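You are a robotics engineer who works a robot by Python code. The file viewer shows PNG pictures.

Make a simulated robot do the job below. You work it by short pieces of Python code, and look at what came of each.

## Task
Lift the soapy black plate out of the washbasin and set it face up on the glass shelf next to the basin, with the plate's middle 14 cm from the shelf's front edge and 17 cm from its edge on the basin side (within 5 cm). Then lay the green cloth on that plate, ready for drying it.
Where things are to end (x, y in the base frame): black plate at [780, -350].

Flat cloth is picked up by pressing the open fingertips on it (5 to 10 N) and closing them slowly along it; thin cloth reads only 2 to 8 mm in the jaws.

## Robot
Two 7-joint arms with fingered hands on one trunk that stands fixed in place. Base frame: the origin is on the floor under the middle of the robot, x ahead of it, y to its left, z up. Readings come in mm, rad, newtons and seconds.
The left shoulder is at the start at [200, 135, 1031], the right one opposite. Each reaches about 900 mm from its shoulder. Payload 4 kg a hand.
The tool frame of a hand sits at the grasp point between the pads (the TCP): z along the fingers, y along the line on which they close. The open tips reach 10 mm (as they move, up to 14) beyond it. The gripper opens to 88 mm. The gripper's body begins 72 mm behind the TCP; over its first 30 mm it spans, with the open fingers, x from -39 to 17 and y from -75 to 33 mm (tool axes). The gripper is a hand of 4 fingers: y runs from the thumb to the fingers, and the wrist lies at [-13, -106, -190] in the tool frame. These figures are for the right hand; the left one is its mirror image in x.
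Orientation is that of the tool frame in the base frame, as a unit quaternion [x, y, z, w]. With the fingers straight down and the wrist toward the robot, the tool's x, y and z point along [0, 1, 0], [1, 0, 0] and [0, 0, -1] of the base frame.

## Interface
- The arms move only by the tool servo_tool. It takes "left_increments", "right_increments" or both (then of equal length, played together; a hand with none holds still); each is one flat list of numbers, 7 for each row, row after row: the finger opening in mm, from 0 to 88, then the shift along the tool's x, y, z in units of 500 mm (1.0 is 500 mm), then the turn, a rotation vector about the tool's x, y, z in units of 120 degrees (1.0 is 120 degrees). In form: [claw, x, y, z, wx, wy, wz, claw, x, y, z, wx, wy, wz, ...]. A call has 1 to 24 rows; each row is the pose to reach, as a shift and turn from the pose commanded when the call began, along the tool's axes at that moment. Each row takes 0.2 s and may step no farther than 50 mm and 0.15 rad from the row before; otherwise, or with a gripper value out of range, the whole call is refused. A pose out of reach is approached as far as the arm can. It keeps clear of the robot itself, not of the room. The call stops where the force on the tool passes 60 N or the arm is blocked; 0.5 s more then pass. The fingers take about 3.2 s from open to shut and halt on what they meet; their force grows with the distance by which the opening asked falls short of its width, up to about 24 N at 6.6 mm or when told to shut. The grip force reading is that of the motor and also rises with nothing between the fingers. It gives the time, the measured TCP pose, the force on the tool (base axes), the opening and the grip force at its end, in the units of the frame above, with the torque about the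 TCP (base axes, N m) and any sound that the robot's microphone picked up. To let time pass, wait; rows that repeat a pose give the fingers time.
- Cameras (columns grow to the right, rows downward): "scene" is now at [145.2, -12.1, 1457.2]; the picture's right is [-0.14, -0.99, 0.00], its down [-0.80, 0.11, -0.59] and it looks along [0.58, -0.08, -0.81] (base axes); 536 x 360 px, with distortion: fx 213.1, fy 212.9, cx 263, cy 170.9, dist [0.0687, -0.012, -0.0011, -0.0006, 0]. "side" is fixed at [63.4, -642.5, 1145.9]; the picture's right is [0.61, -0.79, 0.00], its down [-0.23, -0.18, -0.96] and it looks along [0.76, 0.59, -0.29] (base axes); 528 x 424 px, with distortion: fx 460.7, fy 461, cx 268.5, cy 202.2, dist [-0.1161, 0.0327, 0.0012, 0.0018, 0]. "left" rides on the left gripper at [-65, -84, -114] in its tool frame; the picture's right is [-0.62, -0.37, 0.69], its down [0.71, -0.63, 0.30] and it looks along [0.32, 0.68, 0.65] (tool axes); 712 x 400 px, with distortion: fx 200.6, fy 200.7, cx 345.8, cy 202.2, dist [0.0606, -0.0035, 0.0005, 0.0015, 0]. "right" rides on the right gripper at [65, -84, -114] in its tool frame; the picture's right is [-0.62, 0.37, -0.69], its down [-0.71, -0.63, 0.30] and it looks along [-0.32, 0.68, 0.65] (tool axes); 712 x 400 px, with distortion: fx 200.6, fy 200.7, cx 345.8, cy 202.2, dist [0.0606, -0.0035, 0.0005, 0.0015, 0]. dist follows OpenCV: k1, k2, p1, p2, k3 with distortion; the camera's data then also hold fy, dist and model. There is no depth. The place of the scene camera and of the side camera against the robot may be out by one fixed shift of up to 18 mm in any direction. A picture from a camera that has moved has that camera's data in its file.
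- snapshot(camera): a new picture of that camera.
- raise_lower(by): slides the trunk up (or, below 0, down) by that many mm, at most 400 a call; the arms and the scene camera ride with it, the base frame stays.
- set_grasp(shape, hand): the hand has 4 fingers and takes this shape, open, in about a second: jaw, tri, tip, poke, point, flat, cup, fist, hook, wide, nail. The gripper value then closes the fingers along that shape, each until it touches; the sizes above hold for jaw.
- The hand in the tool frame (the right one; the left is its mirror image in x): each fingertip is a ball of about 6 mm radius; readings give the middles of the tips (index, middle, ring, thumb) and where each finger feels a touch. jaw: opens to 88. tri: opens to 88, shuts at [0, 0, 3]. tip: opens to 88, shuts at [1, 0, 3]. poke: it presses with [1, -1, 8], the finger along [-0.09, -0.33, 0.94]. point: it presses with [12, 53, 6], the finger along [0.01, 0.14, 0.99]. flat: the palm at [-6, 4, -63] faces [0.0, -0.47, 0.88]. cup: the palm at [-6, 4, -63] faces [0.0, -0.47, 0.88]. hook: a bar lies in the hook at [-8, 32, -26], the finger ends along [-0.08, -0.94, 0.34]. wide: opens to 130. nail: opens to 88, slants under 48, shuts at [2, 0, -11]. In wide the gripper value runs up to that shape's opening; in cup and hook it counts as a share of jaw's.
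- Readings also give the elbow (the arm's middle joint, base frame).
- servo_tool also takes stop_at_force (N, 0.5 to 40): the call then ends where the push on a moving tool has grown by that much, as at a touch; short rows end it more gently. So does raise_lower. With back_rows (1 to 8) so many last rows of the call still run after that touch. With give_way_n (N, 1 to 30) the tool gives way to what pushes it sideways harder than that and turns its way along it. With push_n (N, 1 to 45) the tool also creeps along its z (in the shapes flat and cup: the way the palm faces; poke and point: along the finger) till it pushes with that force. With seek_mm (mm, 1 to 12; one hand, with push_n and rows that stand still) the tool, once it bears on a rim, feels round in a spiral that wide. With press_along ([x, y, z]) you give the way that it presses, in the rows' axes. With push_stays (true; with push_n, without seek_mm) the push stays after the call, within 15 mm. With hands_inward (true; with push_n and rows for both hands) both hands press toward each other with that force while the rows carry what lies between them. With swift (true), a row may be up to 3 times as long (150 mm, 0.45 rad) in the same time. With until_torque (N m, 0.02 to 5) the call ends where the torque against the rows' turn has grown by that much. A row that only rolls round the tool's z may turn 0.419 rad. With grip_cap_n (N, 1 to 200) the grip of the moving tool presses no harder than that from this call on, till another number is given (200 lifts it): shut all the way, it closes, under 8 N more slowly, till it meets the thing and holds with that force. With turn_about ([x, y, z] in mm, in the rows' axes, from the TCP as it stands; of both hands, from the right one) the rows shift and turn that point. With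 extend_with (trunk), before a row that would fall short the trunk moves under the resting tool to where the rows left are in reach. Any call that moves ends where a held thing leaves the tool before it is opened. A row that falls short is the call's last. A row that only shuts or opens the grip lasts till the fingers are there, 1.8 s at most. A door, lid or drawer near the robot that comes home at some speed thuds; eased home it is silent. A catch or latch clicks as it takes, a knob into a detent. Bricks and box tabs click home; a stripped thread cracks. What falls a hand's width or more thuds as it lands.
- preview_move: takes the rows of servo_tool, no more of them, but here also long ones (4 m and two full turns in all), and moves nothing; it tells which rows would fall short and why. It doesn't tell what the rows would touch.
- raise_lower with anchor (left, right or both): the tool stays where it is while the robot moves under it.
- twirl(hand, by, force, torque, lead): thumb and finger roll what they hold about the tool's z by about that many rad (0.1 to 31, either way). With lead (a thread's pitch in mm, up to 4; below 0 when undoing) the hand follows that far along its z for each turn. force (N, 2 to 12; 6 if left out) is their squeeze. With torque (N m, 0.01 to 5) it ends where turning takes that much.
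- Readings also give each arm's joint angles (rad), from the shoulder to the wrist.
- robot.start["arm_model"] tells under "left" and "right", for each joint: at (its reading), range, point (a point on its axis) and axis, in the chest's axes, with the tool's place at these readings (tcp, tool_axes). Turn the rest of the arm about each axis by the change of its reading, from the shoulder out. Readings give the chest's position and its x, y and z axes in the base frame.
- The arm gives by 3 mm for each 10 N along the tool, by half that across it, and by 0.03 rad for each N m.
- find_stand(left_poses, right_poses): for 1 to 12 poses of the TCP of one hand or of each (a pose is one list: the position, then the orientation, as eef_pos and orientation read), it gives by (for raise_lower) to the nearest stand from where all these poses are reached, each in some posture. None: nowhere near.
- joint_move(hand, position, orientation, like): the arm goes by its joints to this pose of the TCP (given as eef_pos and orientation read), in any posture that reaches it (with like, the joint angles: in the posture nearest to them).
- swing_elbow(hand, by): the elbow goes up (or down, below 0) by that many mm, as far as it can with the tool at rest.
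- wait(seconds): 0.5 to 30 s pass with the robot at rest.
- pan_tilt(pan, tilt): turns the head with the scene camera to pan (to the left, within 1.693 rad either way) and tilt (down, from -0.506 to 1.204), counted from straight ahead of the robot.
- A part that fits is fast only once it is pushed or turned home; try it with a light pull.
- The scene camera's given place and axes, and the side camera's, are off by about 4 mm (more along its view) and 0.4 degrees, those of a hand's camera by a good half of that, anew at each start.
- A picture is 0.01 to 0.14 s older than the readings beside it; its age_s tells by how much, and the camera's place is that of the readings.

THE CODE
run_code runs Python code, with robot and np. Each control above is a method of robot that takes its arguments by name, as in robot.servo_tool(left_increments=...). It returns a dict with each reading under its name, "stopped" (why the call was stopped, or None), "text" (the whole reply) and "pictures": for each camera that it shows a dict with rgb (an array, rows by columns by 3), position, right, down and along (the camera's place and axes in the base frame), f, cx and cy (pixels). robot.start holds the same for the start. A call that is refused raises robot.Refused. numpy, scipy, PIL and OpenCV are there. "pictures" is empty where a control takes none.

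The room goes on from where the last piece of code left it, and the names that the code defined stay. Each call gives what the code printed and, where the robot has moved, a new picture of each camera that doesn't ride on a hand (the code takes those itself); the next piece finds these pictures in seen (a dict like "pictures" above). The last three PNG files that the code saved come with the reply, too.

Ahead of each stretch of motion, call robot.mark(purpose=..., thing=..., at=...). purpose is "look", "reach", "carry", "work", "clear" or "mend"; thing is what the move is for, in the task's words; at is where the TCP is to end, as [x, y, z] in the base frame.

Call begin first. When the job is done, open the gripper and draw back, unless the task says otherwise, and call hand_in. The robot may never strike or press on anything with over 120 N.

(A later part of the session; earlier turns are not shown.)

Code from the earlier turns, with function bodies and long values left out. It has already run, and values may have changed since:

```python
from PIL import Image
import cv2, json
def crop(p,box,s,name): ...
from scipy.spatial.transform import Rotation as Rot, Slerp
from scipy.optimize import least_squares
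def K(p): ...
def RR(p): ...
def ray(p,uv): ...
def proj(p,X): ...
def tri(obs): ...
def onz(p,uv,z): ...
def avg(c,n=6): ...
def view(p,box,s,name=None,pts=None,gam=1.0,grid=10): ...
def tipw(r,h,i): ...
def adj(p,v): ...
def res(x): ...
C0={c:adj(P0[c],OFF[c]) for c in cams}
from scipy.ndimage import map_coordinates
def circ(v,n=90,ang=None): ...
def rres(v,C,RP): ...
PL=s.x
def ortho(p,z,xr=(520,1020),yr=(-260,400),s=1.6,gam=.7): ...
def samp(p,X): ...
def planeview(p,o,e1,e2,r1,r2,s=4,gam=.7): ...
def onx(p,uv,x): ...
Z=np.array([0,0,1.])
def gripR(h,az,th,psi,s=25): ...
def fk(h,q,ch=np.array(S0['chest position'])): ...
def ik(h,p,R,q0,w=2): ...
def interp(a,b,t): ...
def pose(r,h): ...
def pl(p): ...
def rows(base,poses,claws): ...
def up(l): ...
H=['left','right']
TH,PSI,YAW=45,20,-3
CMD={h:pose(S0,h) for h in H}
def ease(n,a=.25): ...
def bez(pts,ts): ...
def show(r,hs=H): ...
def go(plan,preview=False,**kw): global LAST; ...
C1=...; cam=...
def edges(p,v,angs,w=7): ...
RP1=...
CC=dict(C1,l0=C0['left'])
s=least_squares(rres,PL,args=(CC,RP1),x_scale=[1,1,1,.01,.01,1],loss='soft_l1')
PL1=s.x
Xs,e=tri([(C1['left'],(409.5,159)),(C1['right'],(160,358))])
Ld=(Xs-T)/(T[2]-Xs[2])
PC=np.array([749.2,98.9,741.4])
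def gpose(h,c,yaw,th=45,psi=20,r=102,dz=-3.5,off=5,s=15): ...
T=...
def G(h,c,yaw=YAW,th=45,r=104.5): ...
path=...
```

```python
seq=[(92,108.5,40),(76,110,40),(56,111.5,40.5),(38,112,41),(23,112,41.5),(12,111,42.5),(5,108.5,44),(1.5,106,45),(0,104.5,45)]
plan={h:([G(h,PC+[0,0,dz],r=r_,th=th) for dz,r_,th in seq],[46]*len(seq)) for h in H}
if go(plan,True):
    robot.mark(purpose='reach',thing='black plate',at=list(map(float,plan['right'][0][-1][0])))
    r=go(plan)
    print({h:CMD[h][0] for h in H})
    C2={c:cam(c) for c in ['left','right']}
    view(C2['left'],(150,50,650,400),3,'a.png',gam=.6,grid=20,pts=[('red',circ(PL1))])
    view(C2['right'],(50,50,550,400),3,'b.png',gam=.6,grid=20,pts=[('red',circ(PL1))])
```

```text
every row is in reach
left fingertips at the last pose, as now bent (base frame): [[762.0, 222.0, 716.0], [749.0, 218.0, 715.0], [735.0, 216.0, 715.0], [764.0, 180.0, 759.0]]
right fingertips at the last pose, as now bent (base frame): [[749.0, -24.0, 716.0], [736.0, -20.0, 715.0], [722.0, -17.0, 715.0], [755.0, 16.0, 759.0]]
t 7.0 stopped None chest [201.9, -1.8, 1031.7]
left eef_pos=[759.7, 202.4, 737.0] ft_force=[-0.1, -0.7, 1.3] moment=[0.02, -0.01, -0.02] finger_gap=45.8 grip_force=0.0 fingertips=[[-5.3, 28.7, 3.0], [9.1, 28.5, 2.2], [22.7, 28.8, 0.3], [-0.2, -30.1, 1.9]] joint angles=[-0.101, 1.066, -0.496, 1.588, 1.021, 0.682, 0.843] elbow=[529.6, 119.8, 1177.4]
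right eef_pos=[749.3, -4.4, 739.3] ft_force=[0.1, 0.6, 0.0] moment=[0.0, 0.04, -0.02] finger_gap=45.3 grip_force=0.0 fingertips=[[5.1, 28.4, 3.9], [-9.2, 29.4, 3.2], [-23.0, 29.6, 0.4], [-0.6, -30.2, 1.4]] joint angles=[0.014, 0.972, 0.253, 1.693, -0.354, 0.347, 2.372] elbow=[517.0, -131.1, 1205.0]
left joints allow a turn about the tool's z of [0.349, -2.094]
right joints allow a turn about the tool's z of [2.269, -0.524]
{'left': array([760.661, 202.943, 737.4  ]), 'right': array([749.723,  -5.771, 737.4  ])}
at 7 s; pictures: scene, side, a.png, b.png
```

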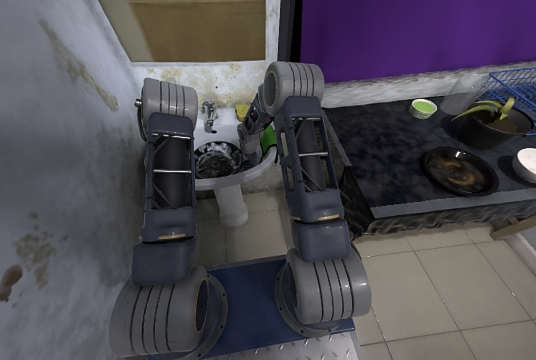

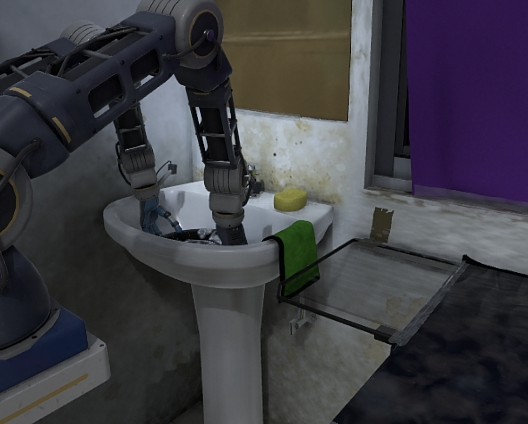

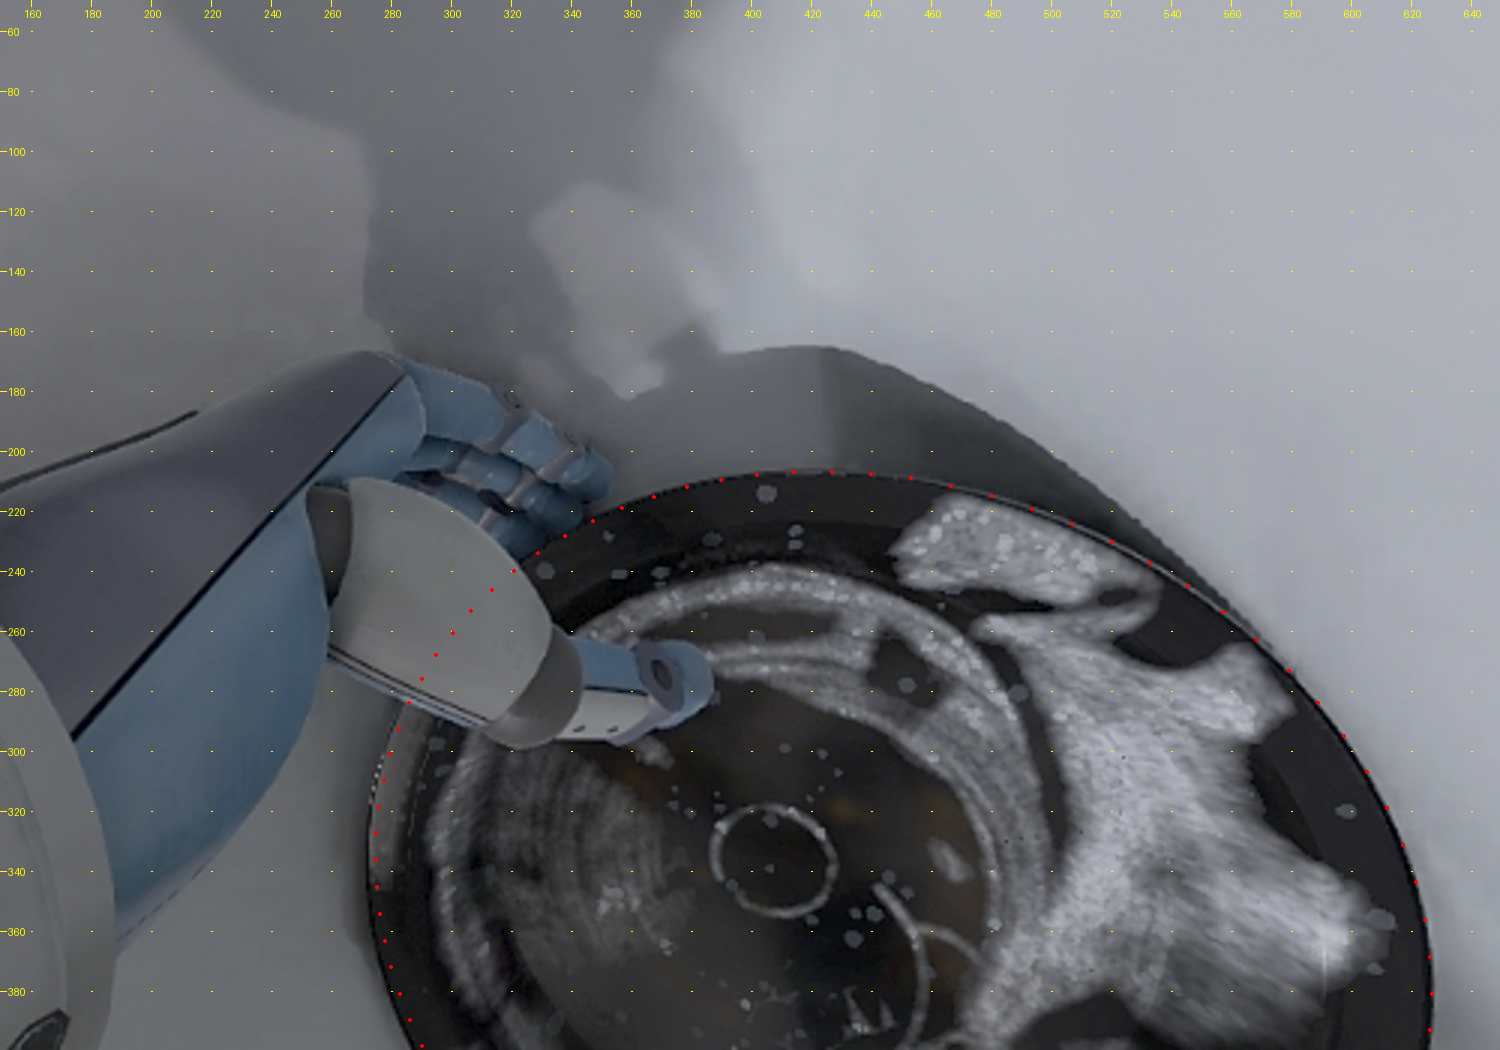

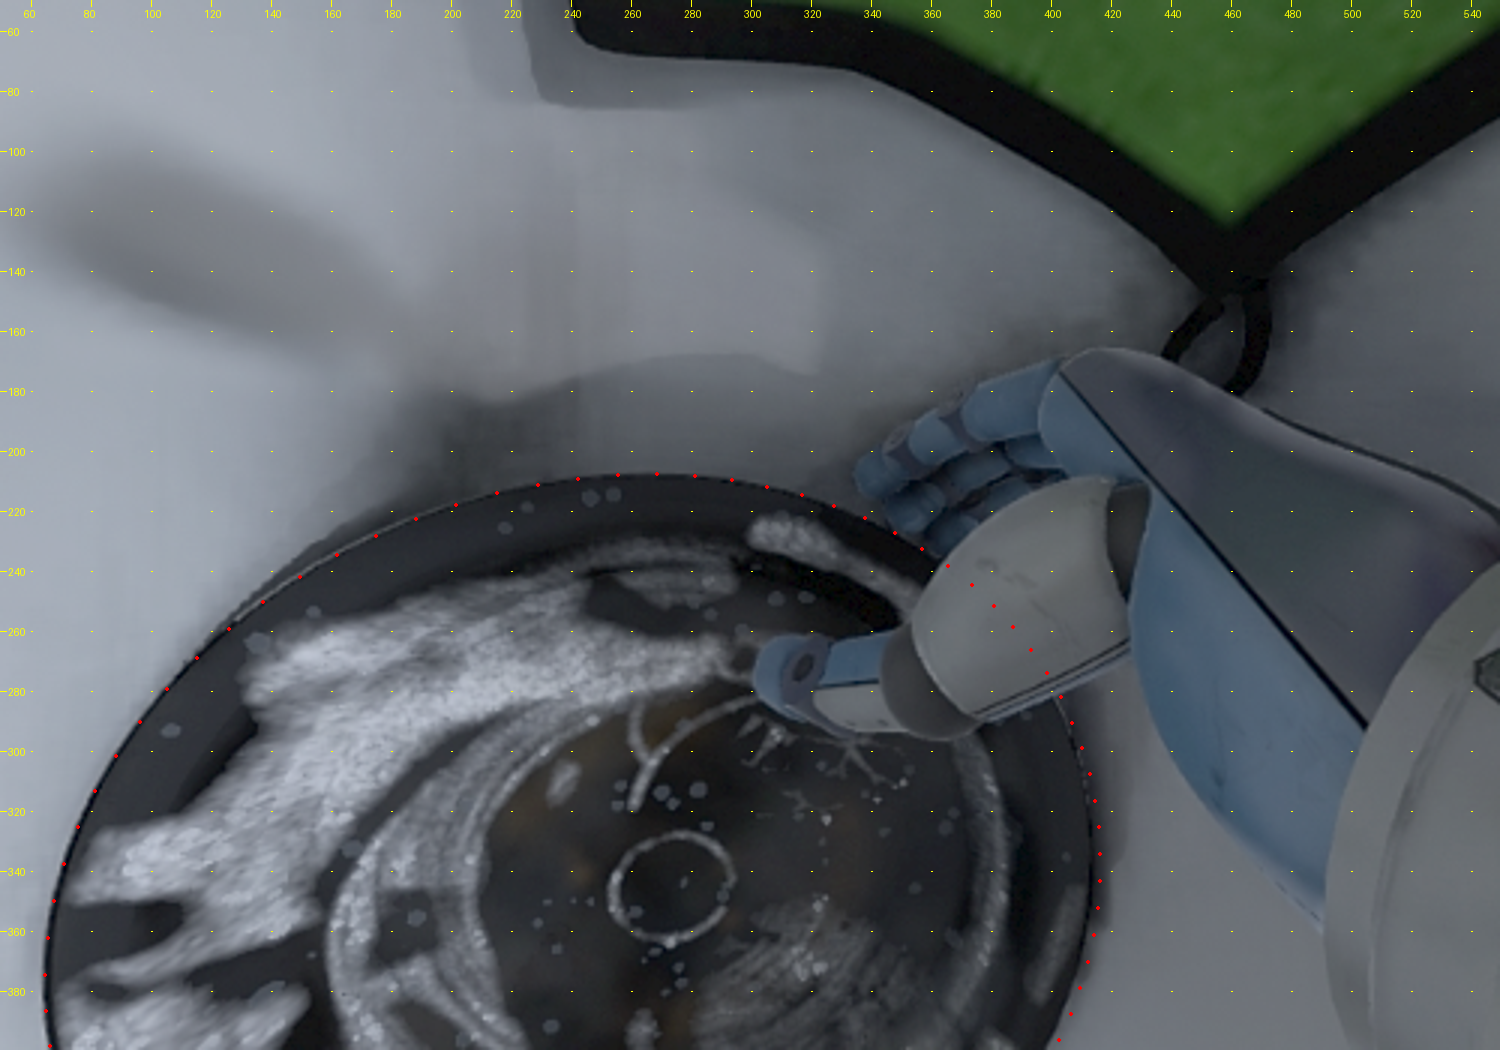

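```python
robot.mark(purpose='reach',thing='black plate',at=list(map(float,CMD['right'][0])))
r=go({h:([CMD[h]],[0]) for h in H},grip_cap_n=14)
print(r['text'])
C3={c:cam(c) for c in ['left','right']}
view(C3['left'],(150,50,650,400),3,'a.png',gam=.6,grid=20,pts=[('red',circ(PL1))])
view(C3['right'],(50,50,550,400),3,'b.png',gam=.6,grid=20,pts=[('red',circ(PL1))])
```

```text
t 9.7 stopped None chest [201.8, -1.8, 1031.7]
left eef_pos=[759.5, 202.3, 737.2] ft_force=[-1.3, 0.4, -0.1] moment=[-0.12, 0.02, 0.01] finger_gap=0.2 grip_force=14.0 fingertips=[[-8.4, 1.3, 3.4], [9.6, 5.2, 2.3], [22.6, 3.9, -0.3], [-0.1, -8.4, 2.7]] joint angles=[-0.098, 1.066, -0.492, 1.588, 1.021, 0.684, 0.841] elbow=[531.9, 118.1, 1176.3]
right eef_pos=[746.5, -5.0, 738.2] ft_force=[-1.5, -0.6, 0.1] moment=[0.07, -0.05, 0.01] finger_gap=0.1 grip_force=14.1 fingertips=[[9.9, 1.5, 3.3], [-8.5, 2.7, 1.6], [-23.6, 4.7, -0.1], [0.5, -7.8, 2.4]] joint angles=[0.017, 0.972, 0.257, 1.696, -0.354, 0.344, 2.37] elbow=[519.2, -129.9, 1205.0]
left_mean force [-0.24, 0.48, -0.03]
left_touch [[-7.8, 3.2, -12.3], [9.4, 0.8, 2.1], [23.3, 0.0, 0.9], [-1.2, -4.8, 3.2]]
right_mean force [-0.4, -0.57, 0.02]
right_touch [[9.1, 2.9, -10.3], [-9.7, -0.8, 2.5], [-24.2, -0.2, 0.0], [0.9, -4.9, 2.6]]
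left joints allow a turn about the tool's z of [0.349, -2.094]
right joints allow a turn about the tool's z of [2.269, -0.524]
clock: 9.7
left_eef_pos: [759.5, 202.3, 737.2]
left_orientation: [-0.105, 0.913, -0.381, 0.098]
left_ft_force: [-1.3, 0.4, -0.1]
left_mean force: [-0.24, 0.48, -0.03]
left_moment: [-0.12, 0.02, 0.01]
left_finger_gap: 0.2
left_grip_force: 14.0
left_shape: jaw
left_fingertips: [[-8.4, 1.3, 3.4], [9.6, 5.2, 2.3], [22.6, 3.9, -0.3], [-0.1, -8.4, 2.7]]
left_touch: [[-7.8, 3.2, -12.3], [9.4, 0.8, 2.1], [23.3, 0.0, 0.9], [-1.2, -4.8, 3.2]]
left_joint angles: [-0.098, 1.066, -0.492, 1.588, 1.021, 0.684, 0.841]
left_elbow: [531.9, 118.1, 1176.3]
right_eef_pos: [746.5, -5.0, 738.2]
right_orientation: [0.907, -0.15, 0.117, -0.375]
right_ft_force: [-1.5, -0.6, 0.1]
right_mean force: [-0.4, -0.57, 0.02]
right_moment: [0.07, -0.05, 0.01]
right_finger_gap: 0.1
right_grip_force: 14.1
right_shape: jaw
right_fingertips: [[9.9, 1.5, 3.3], [-8.5, 2.7, 1.6], [-23.6, 4.7, -0.1], [0.5, -7.8, 2.4]]
right_touch: [[9.1, 2.9, -10.3], [-9.7, -0.8, 2.5], [-24.2, -0.2, 0.0], [0.9, -4.9, 2.6]]
right_joint angles: [0.017, 0.972, 0.257, 1.696, -0.354, 0.344, 2.37]
right_elbow: [519.2, -129.9, 1205.0]
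left joints allow a turn about the tool's z of: [0.349, -2.094]
right joints allow a turn about the tool's z of: [2.269, -0.524]
trunk travel left (down, up): [-486.0, 284.0]
chest position: [201.8, -1.8, 1031.7]
chest axes: [[1.0, 0.0, -0.0018], [0.0, 1.0, -0.0001], [0.0018, 0.0001, 1.0]]
head pan, tilt: [-0.143, 0.941]
at 10 s; pictures: scene, side, a.png, b.png
```

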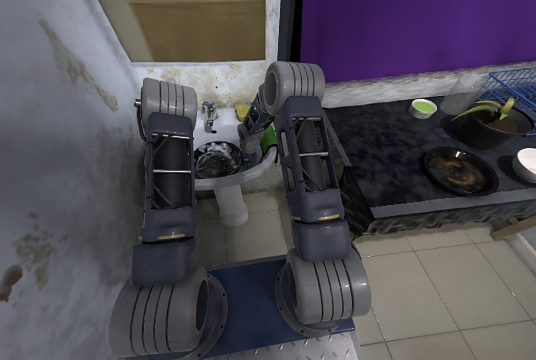

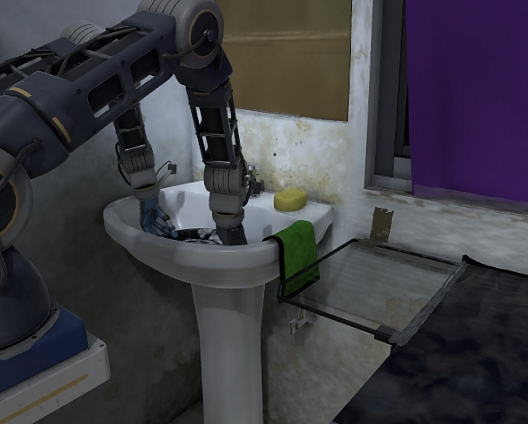

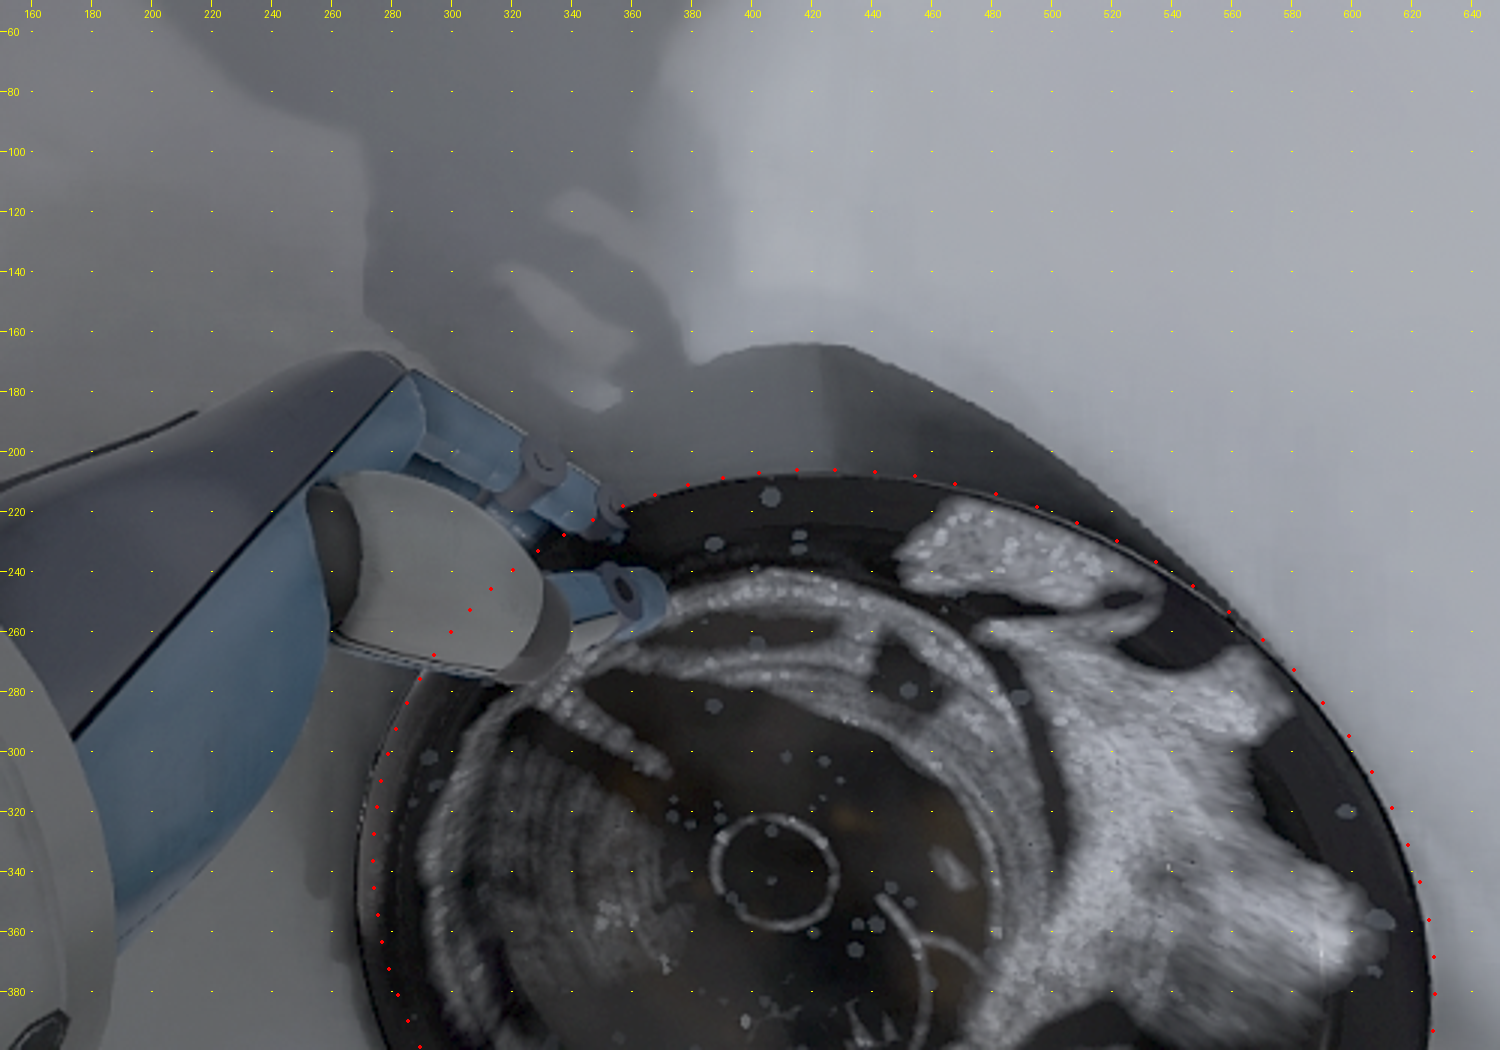

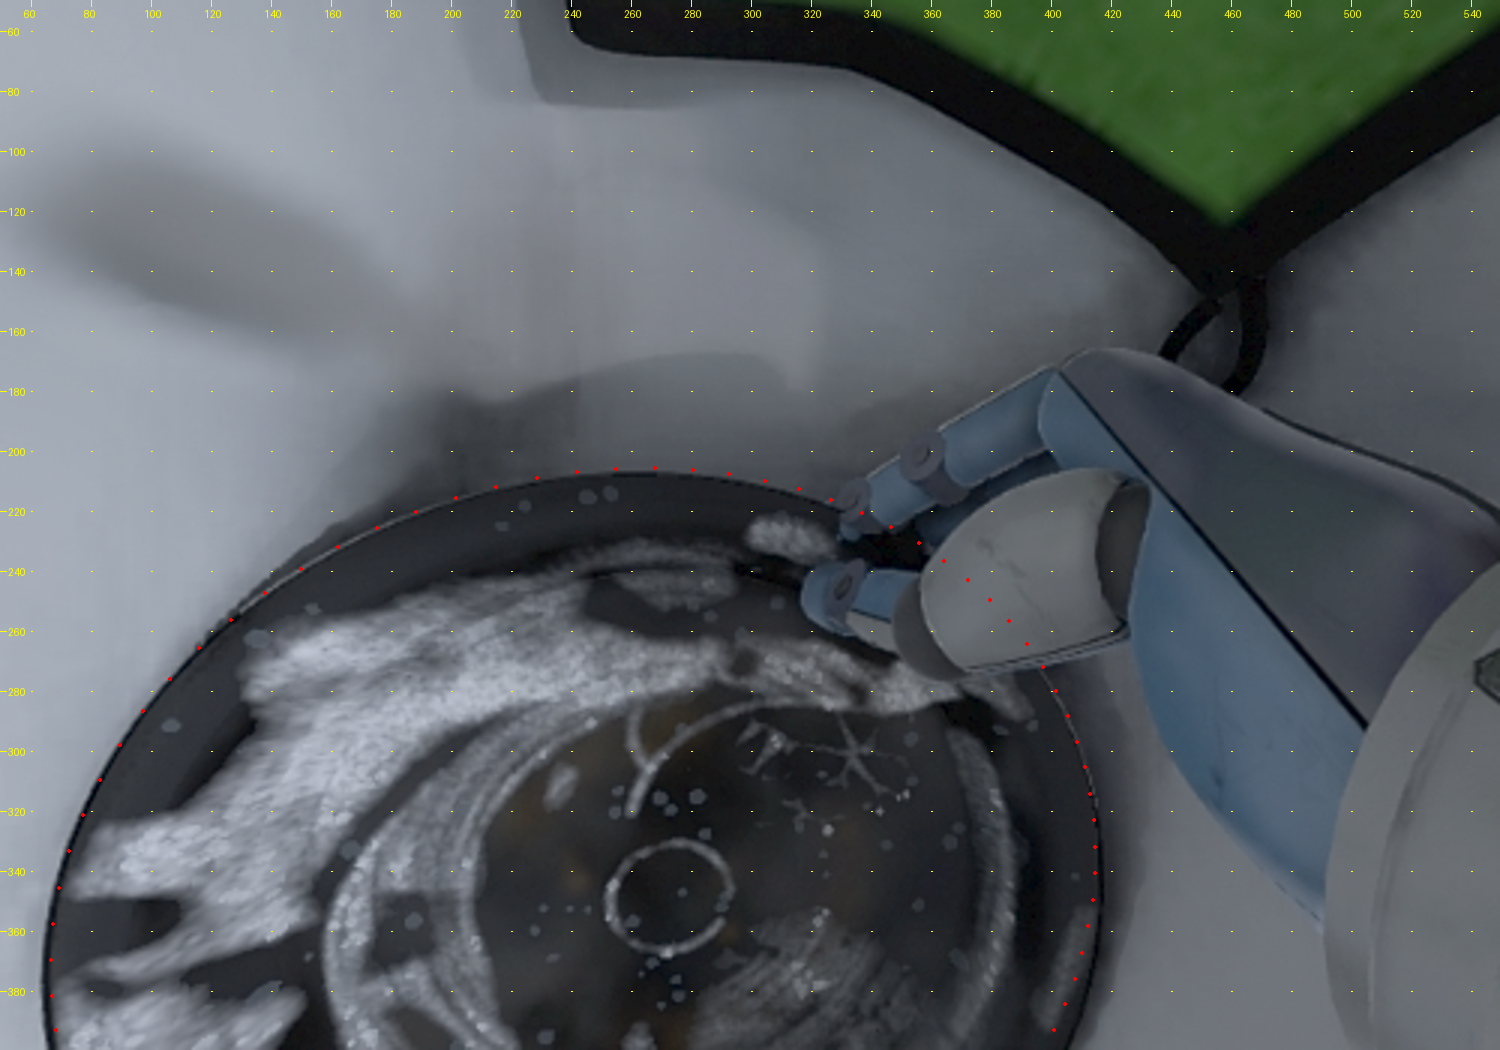

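```python
REL={h:(CMD[h][0]-PC,CMD[h][1]) for h in H}
def held(h,c,pitch=0,yaw=0,roll=0):
    Q=Rot.from_euler('xyz',[roll,pitch,yaw],degrees=True);return np.array(c,float)+Q.apply(REL[h][0]),Q*REL[h][1]
n=7;ts=ease(n,.35)
cs=[PC+np.array([-10,0,58])*t for t in ts]
plan={h:([held(h,c,5*t*t) for c,t in zip(cs,ts)],[0]*n) for h in H}
robot.mark(purpose='carry',thing='black plate',at=list(map(float,held('right',[780,-350,778])[0])))
r=go(plan)
def fitplate(v0,C,w=9):
    v=np.array(v0,float)
    for w_ in (w,5):
        RPx={'left':edges(C['left'],v,np.r_[np.arange(0,75,6),np.arange(150,200,6)],w_),'right':edges(C['right'],v,-np.r_[np.arange(0,75,6),np.arange(150,200,6)],w_)}
        s=least_squares(lambda u:rres(np.r_[u,117.7],C,RPx),v[:5],x_scale=[1,1,1,.01,.01],loss='soft_l1');v=np.r_[s.x,117.7]
    print('plate',v,'tilt deg',np.degrees(v[3:5]),np.std(s.fun));return v
C4={c:cam(c) for c in ['left','right','side']}
v=fitplate(np.r_[cs[-1],0,np.radians(5),117.7],C4)
view(C4['left'],(150,50,712,400),2,'a.png',gam=.6,grid=20,pts=[('red',circ(v))])
view(C4['right'],(0,50,550,400),2,'b.png',gam=.6,grid=20,pts=[('red',circ(v))])
view(C4['side'],(90,130,340,280),6,'c.png',gam=.7,pts=[('red',circ(v))])
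```

```text
t 11.6 stopped None chest [201.9, -1.8, 1031.7]
left eef_pos=[748.0, 203.2, 794.6] ft_force=[-0.7, 0.2, -1.3] moment=[-0.17, -0.01, -0.03] finger_gap=0.2 grip_force=13.8 fingertips=[[-5.9, 2.5, 4.1], [10.0, 3.8, 1.9], [21.9, 4.0, -0.8], [-0.1, -8.4, 2.7]] joint angles=[-0.159, 0.977, -0.593, 1.587, 0.876, 0.855, 0.979] elbow=[516.6, 102.7, 1208.9]
right eef_pos=[737.0, -5.4, 798.8] ft_force=[-0.1, -0.4, -1.0] moment=[0.07, -0.04, 0.07] finger_gap=0.1 grip_force=13.7 fingertips=[[1.9, 2.7, 2.9], [-8.5, 2.7, 1.6], [-23.2, 3.0, 0.2], [-1.4, -8.0, 2.2]] joint angles=[0.063, 0.859, 0.326, 1.691, -0.284, 0.557, 2.316] elbow=[495.5, -140.9, 1239.5]
left_touch [[-6.5, 2.6, -11.5], [9.8, -0.4, 2.6], None, [0.6, -4.2, 1.5]]
right_touch [[3.1, 3.4, -12.2], [-8.0, 0.0, 2.4], [-23.1, -1.3, -0.4], [0.3, -3.9, 2.1]]
left joints allow a turn about the tool's z of [0.524, -1.92]
right joints allow a turn about the tool's z of [2.094, -0.873]
plate [737.547 100.133 798.055  -0.001   0.119 117.7  ] tilt deg [-0.051  6.827] 2.557739204488101
at 12 s; pictures: scene, side, a.png, b.png, c.png
```

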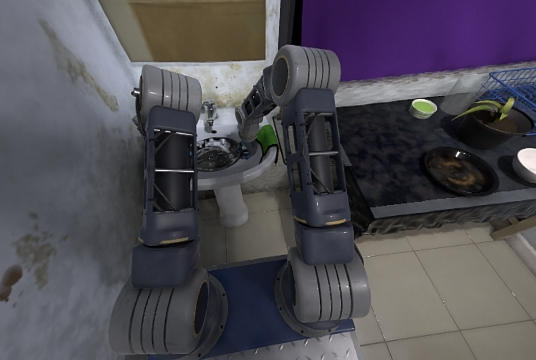

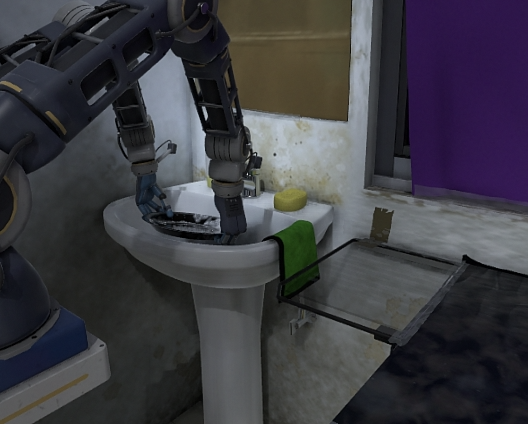

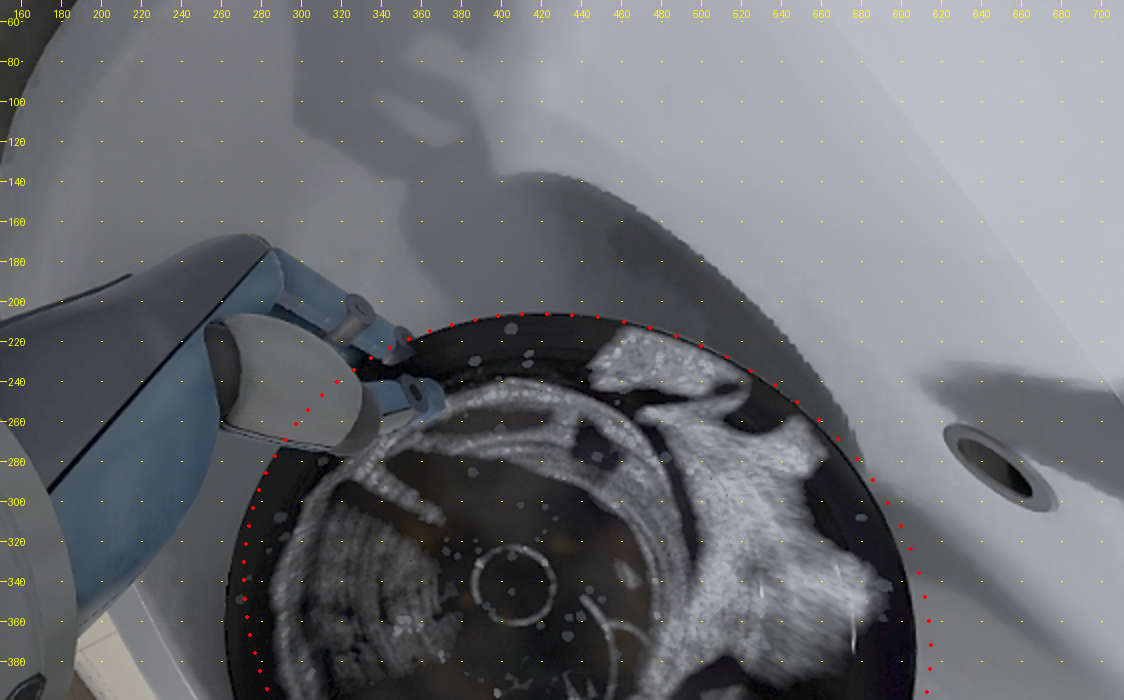

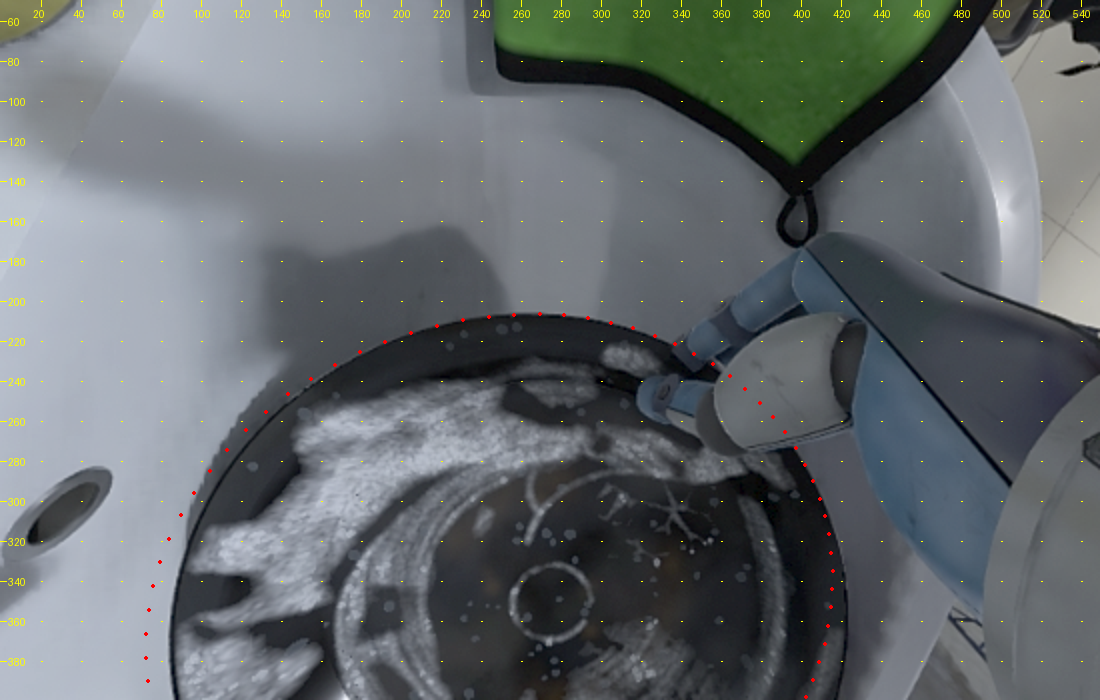

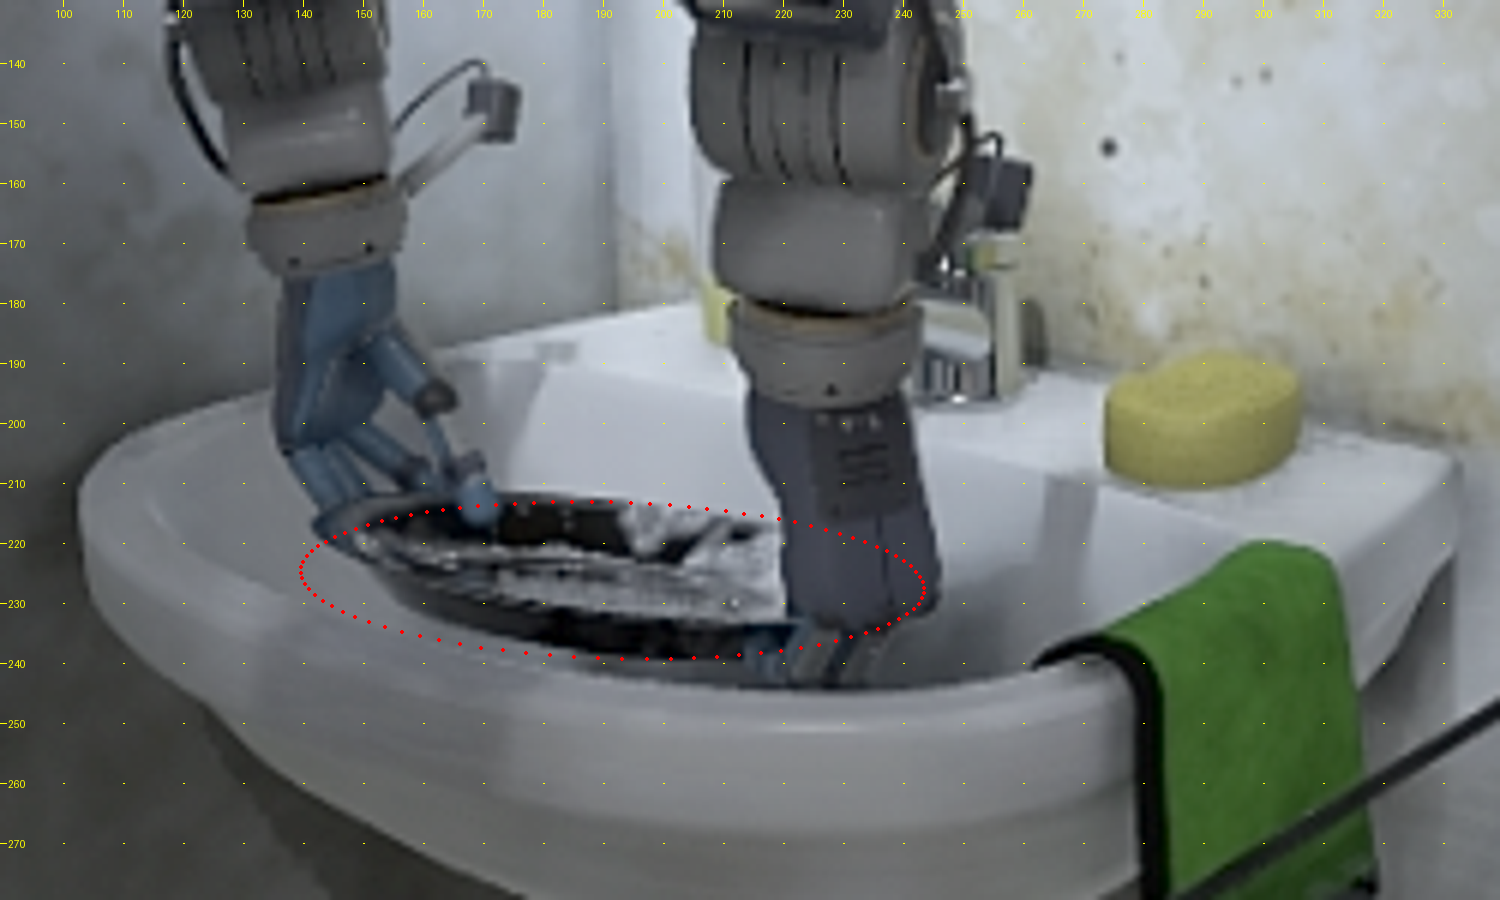

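```python
ANG=np.r_[np.arange(0,75,4),np.arange(150,200,4)]
def fitplate(v0,C):
    v=np.array(v0,float);gs={c:cv2.GaussianBlur(C[c]['rgb'].astype(float).mean(2),(0,0),1.5) for c in H}
    def score(u):
        s=0
        for c,sg in (('left',1),('right',-1)):
            for dr,w in ((3,1),(-3,-1)):
                uu=u.copy();uu[5]+=dr;q=proj(C[c],circ(uu,ang=np.radians(ANG*sg)))
                s+=w*np.sqrt(map_coordinates(gs[c],[q[:,1],q[:,0]],order=1,mode='nearest')).sum()
        return s
    v=max([v+np.array([dx,0,dz,0,np.radians(dp),0]) for dx in (-8,-4,0,4,8) for dz in (-4,0,4) for dp in range(-14,15,1)],key=score)
    for w_ in (8,4):
        RPx={'left':edges(C['left'],v,ANG,w_),'right':edges(C['right'],v,-ANG,w_)}
        s=least_squares(lambda u:rres(np.r_[u,117.7],C,RPx),v[:5],x_scale=[1,1,1,.01,.01],loss='soft_l1');v=np.r_[s.x,117.7]
    print('plate',v,'tilt deg',np.degrees(v[3:5]),np.std(s.fun));return v
v=fitplate(v,C4)
C5={c:cam(c,2) for c in ['left','right','side']}
v5=fitplate(v,C5)
view(C5['side'],(90,130,340,280),6,'c.png',gam=.7,pts=[('red',circ(v5))])
view(C5['left'],(250,160,430,290),7,'a.png',gam=.5,grid=20,pts=[('red',circ(v5))])
print(robot.snapshot(camera='side')['text'])
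```

```text
plate [737.01  100.704 796.734   0.034   0.135 117.7  ] tilt deg [1.976 7.738] 1.3872034011298555
plate [737.057 100.766 796.606   0.043   0.136 117.7  ] tilt deg [2.453 7.784] 1.5377340729721012
taken
at 12 s; pictures: c.png, a.png
```

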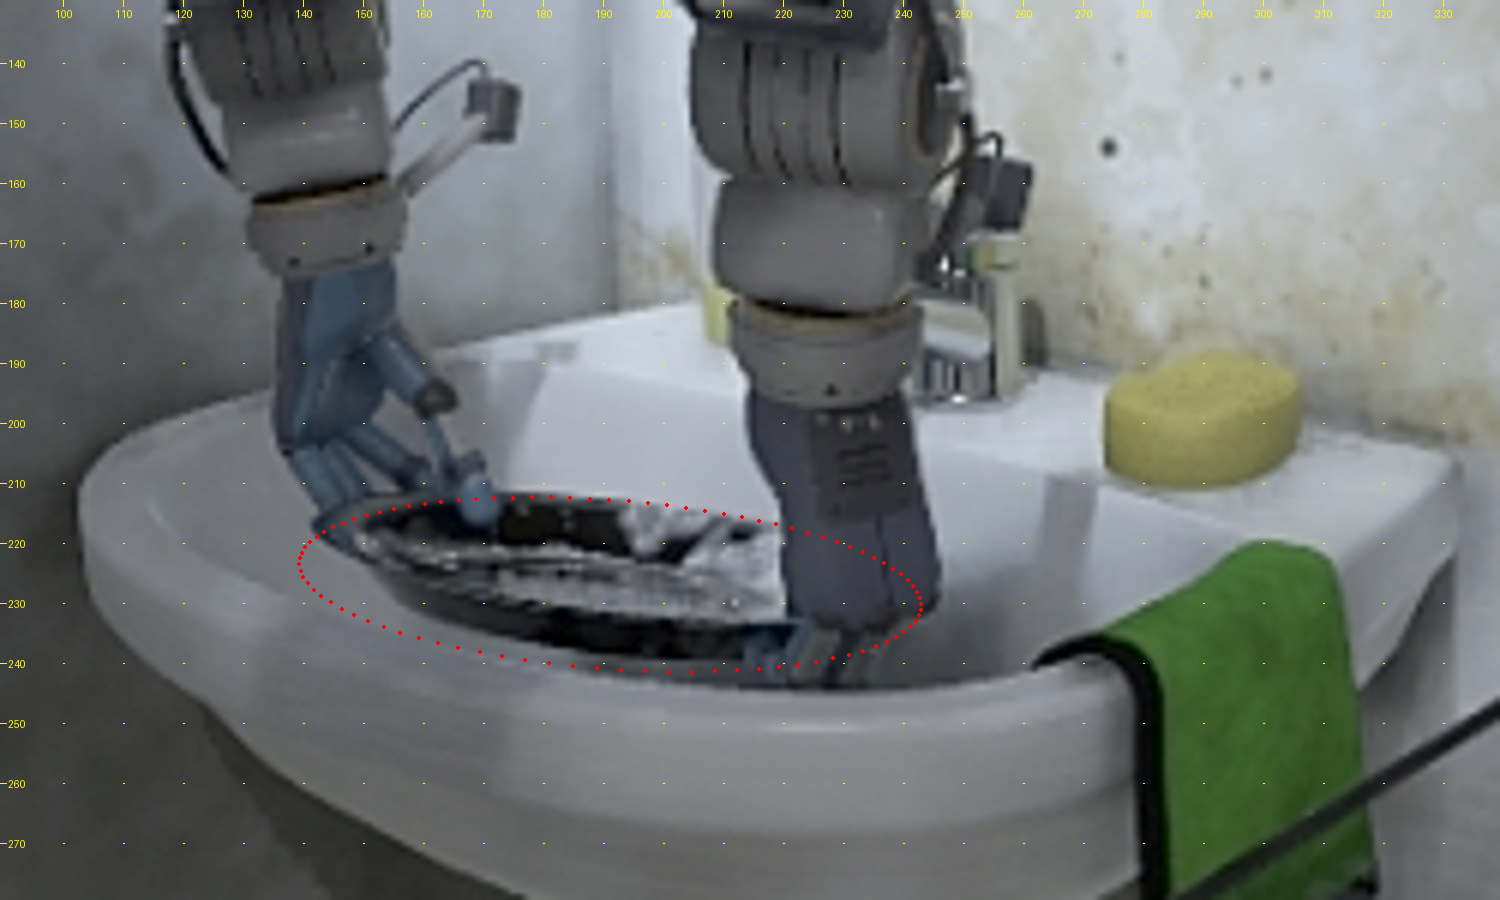

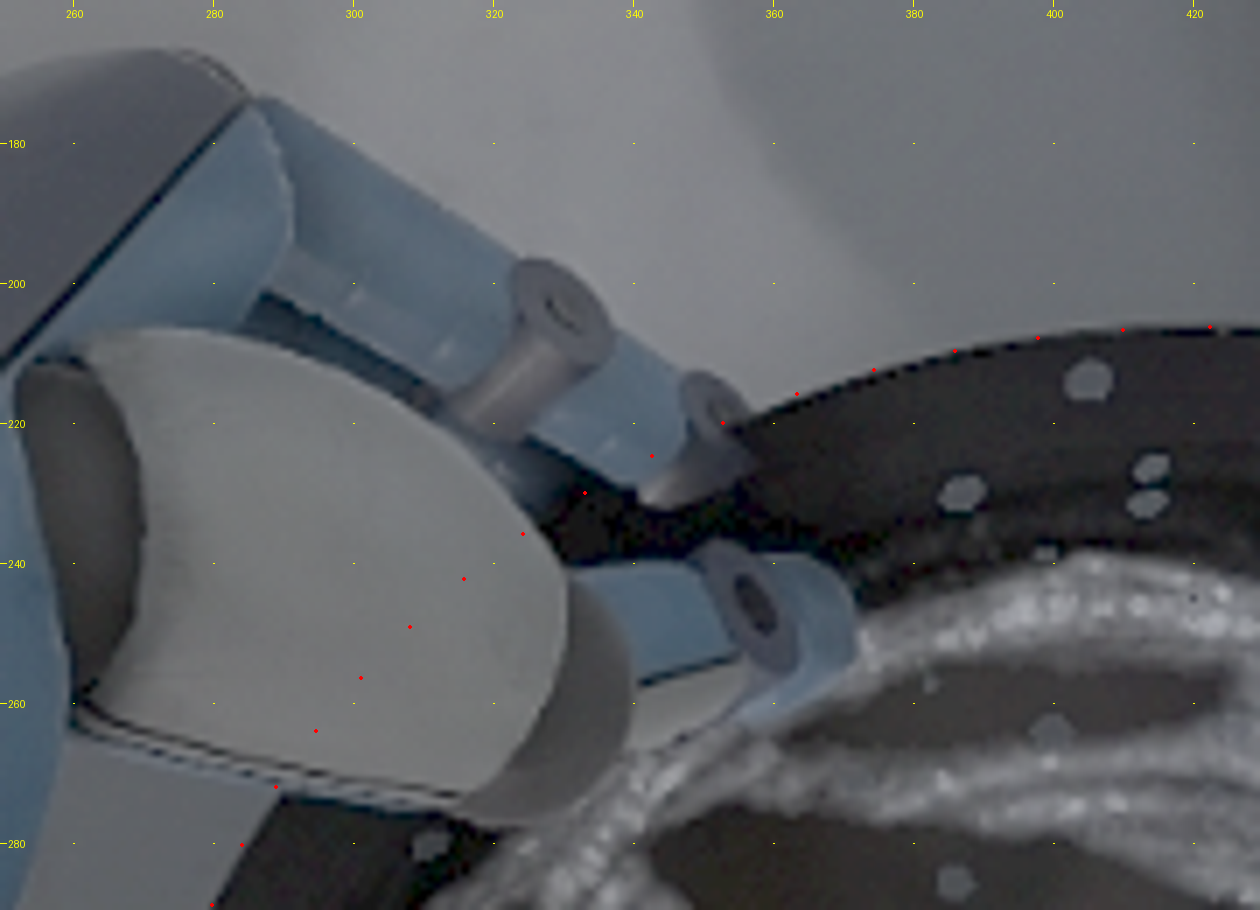

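```python
def prof(r): return np.interp(r,[0,88,104,117.7],[-19,-19,-2,0.5])
gx,gy=np.meshgrid(np.arange(-124,125,1.5),np.arange(-124,125,1.5));rr=np.hypot(gx,gy);m=rr<116
LP=np.c_[gx[m],gy[m],prof(rr[m])]
def pw(u): return u[:3]+Rot.from_rotvec(u[3:6]).apply(LP)
U0=np.r_[PL1[:5],0]
def vis(c,uv):
    u=uv[:,0] if c=='left' else 691.6-uv[:,0];v=uv[:,1]
    return (v<392)&~((u<392)&(v<305)&(v>228))&~((u<365)&(v<=228))
def track(u0,C,ref=C2):
    u=np.array(u0,float)
    for sg in (6,3,1.2):
        D=[]
        for c in H:
            g0=cv2.GaussianBlur(np.sqrt(ref[c]['rgb'].astype(float).mean(2)),(0,0),sg);g1=cv2.GaussianBlur(np.sqrt(C[c]['rgb'].astype(float).mean(2)),(0,0),sg)
            q=proj(ref[c],pw(U0));ok=vis(c,q)&vis(c,proj(C[c],pw(u)));A=map_coordinates(g0,[q[ok,1],q[ok,0]],order=1);D.append((c,ok,(A-A.mean())/A.std(),g1))
        def f(d):
            o=[]
            for c,ok,A,g1 in D:
                q=proj(C[c],pw(u+d*[1,1,1,.01,.01,.01])[ok]);B=map_coordinates(g1,[q[:,1],q[:,0]],order=1,mode='nearest');o.append(A-(B-B.mean())/B.std())
            return np.concatenate(o)
        s=least_squares(f,np.zeros(6),loss='soft_l1',f_scale=.3,max_nfev=25);u=u+s.x*[1,1,1,.01,.01,.01]
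    print('plate',u[:3],'deg',np.degrees(u[3:]),'res',s.fun.std());return u
u5=track(np.r_[v5[:3],0,v5[4],0],C5)
a=view(C5['side'],(125,195,255,255),10,gam=.7);b=view(C5['side'],(125,195,255,255),10,gam=.7,pts=[('red',circ(np.r_[u5[:5],117.7]))])
Image.fromarray(np.vstack([a,b])).save('a.png')
view(C5['left'],(150,50,712,400),2,'b.png',gam=.6,grid=20,pts=[('red',circ(np.r_[u5[:5],117.7])),('cyan',circ(v5))])
```

```text
plate [738.692  99.915 803.413] deg [-0.449 12.43  -0.3  ] res 0.2624732003539513
at 12 s; pictures: a.png, b.png
```

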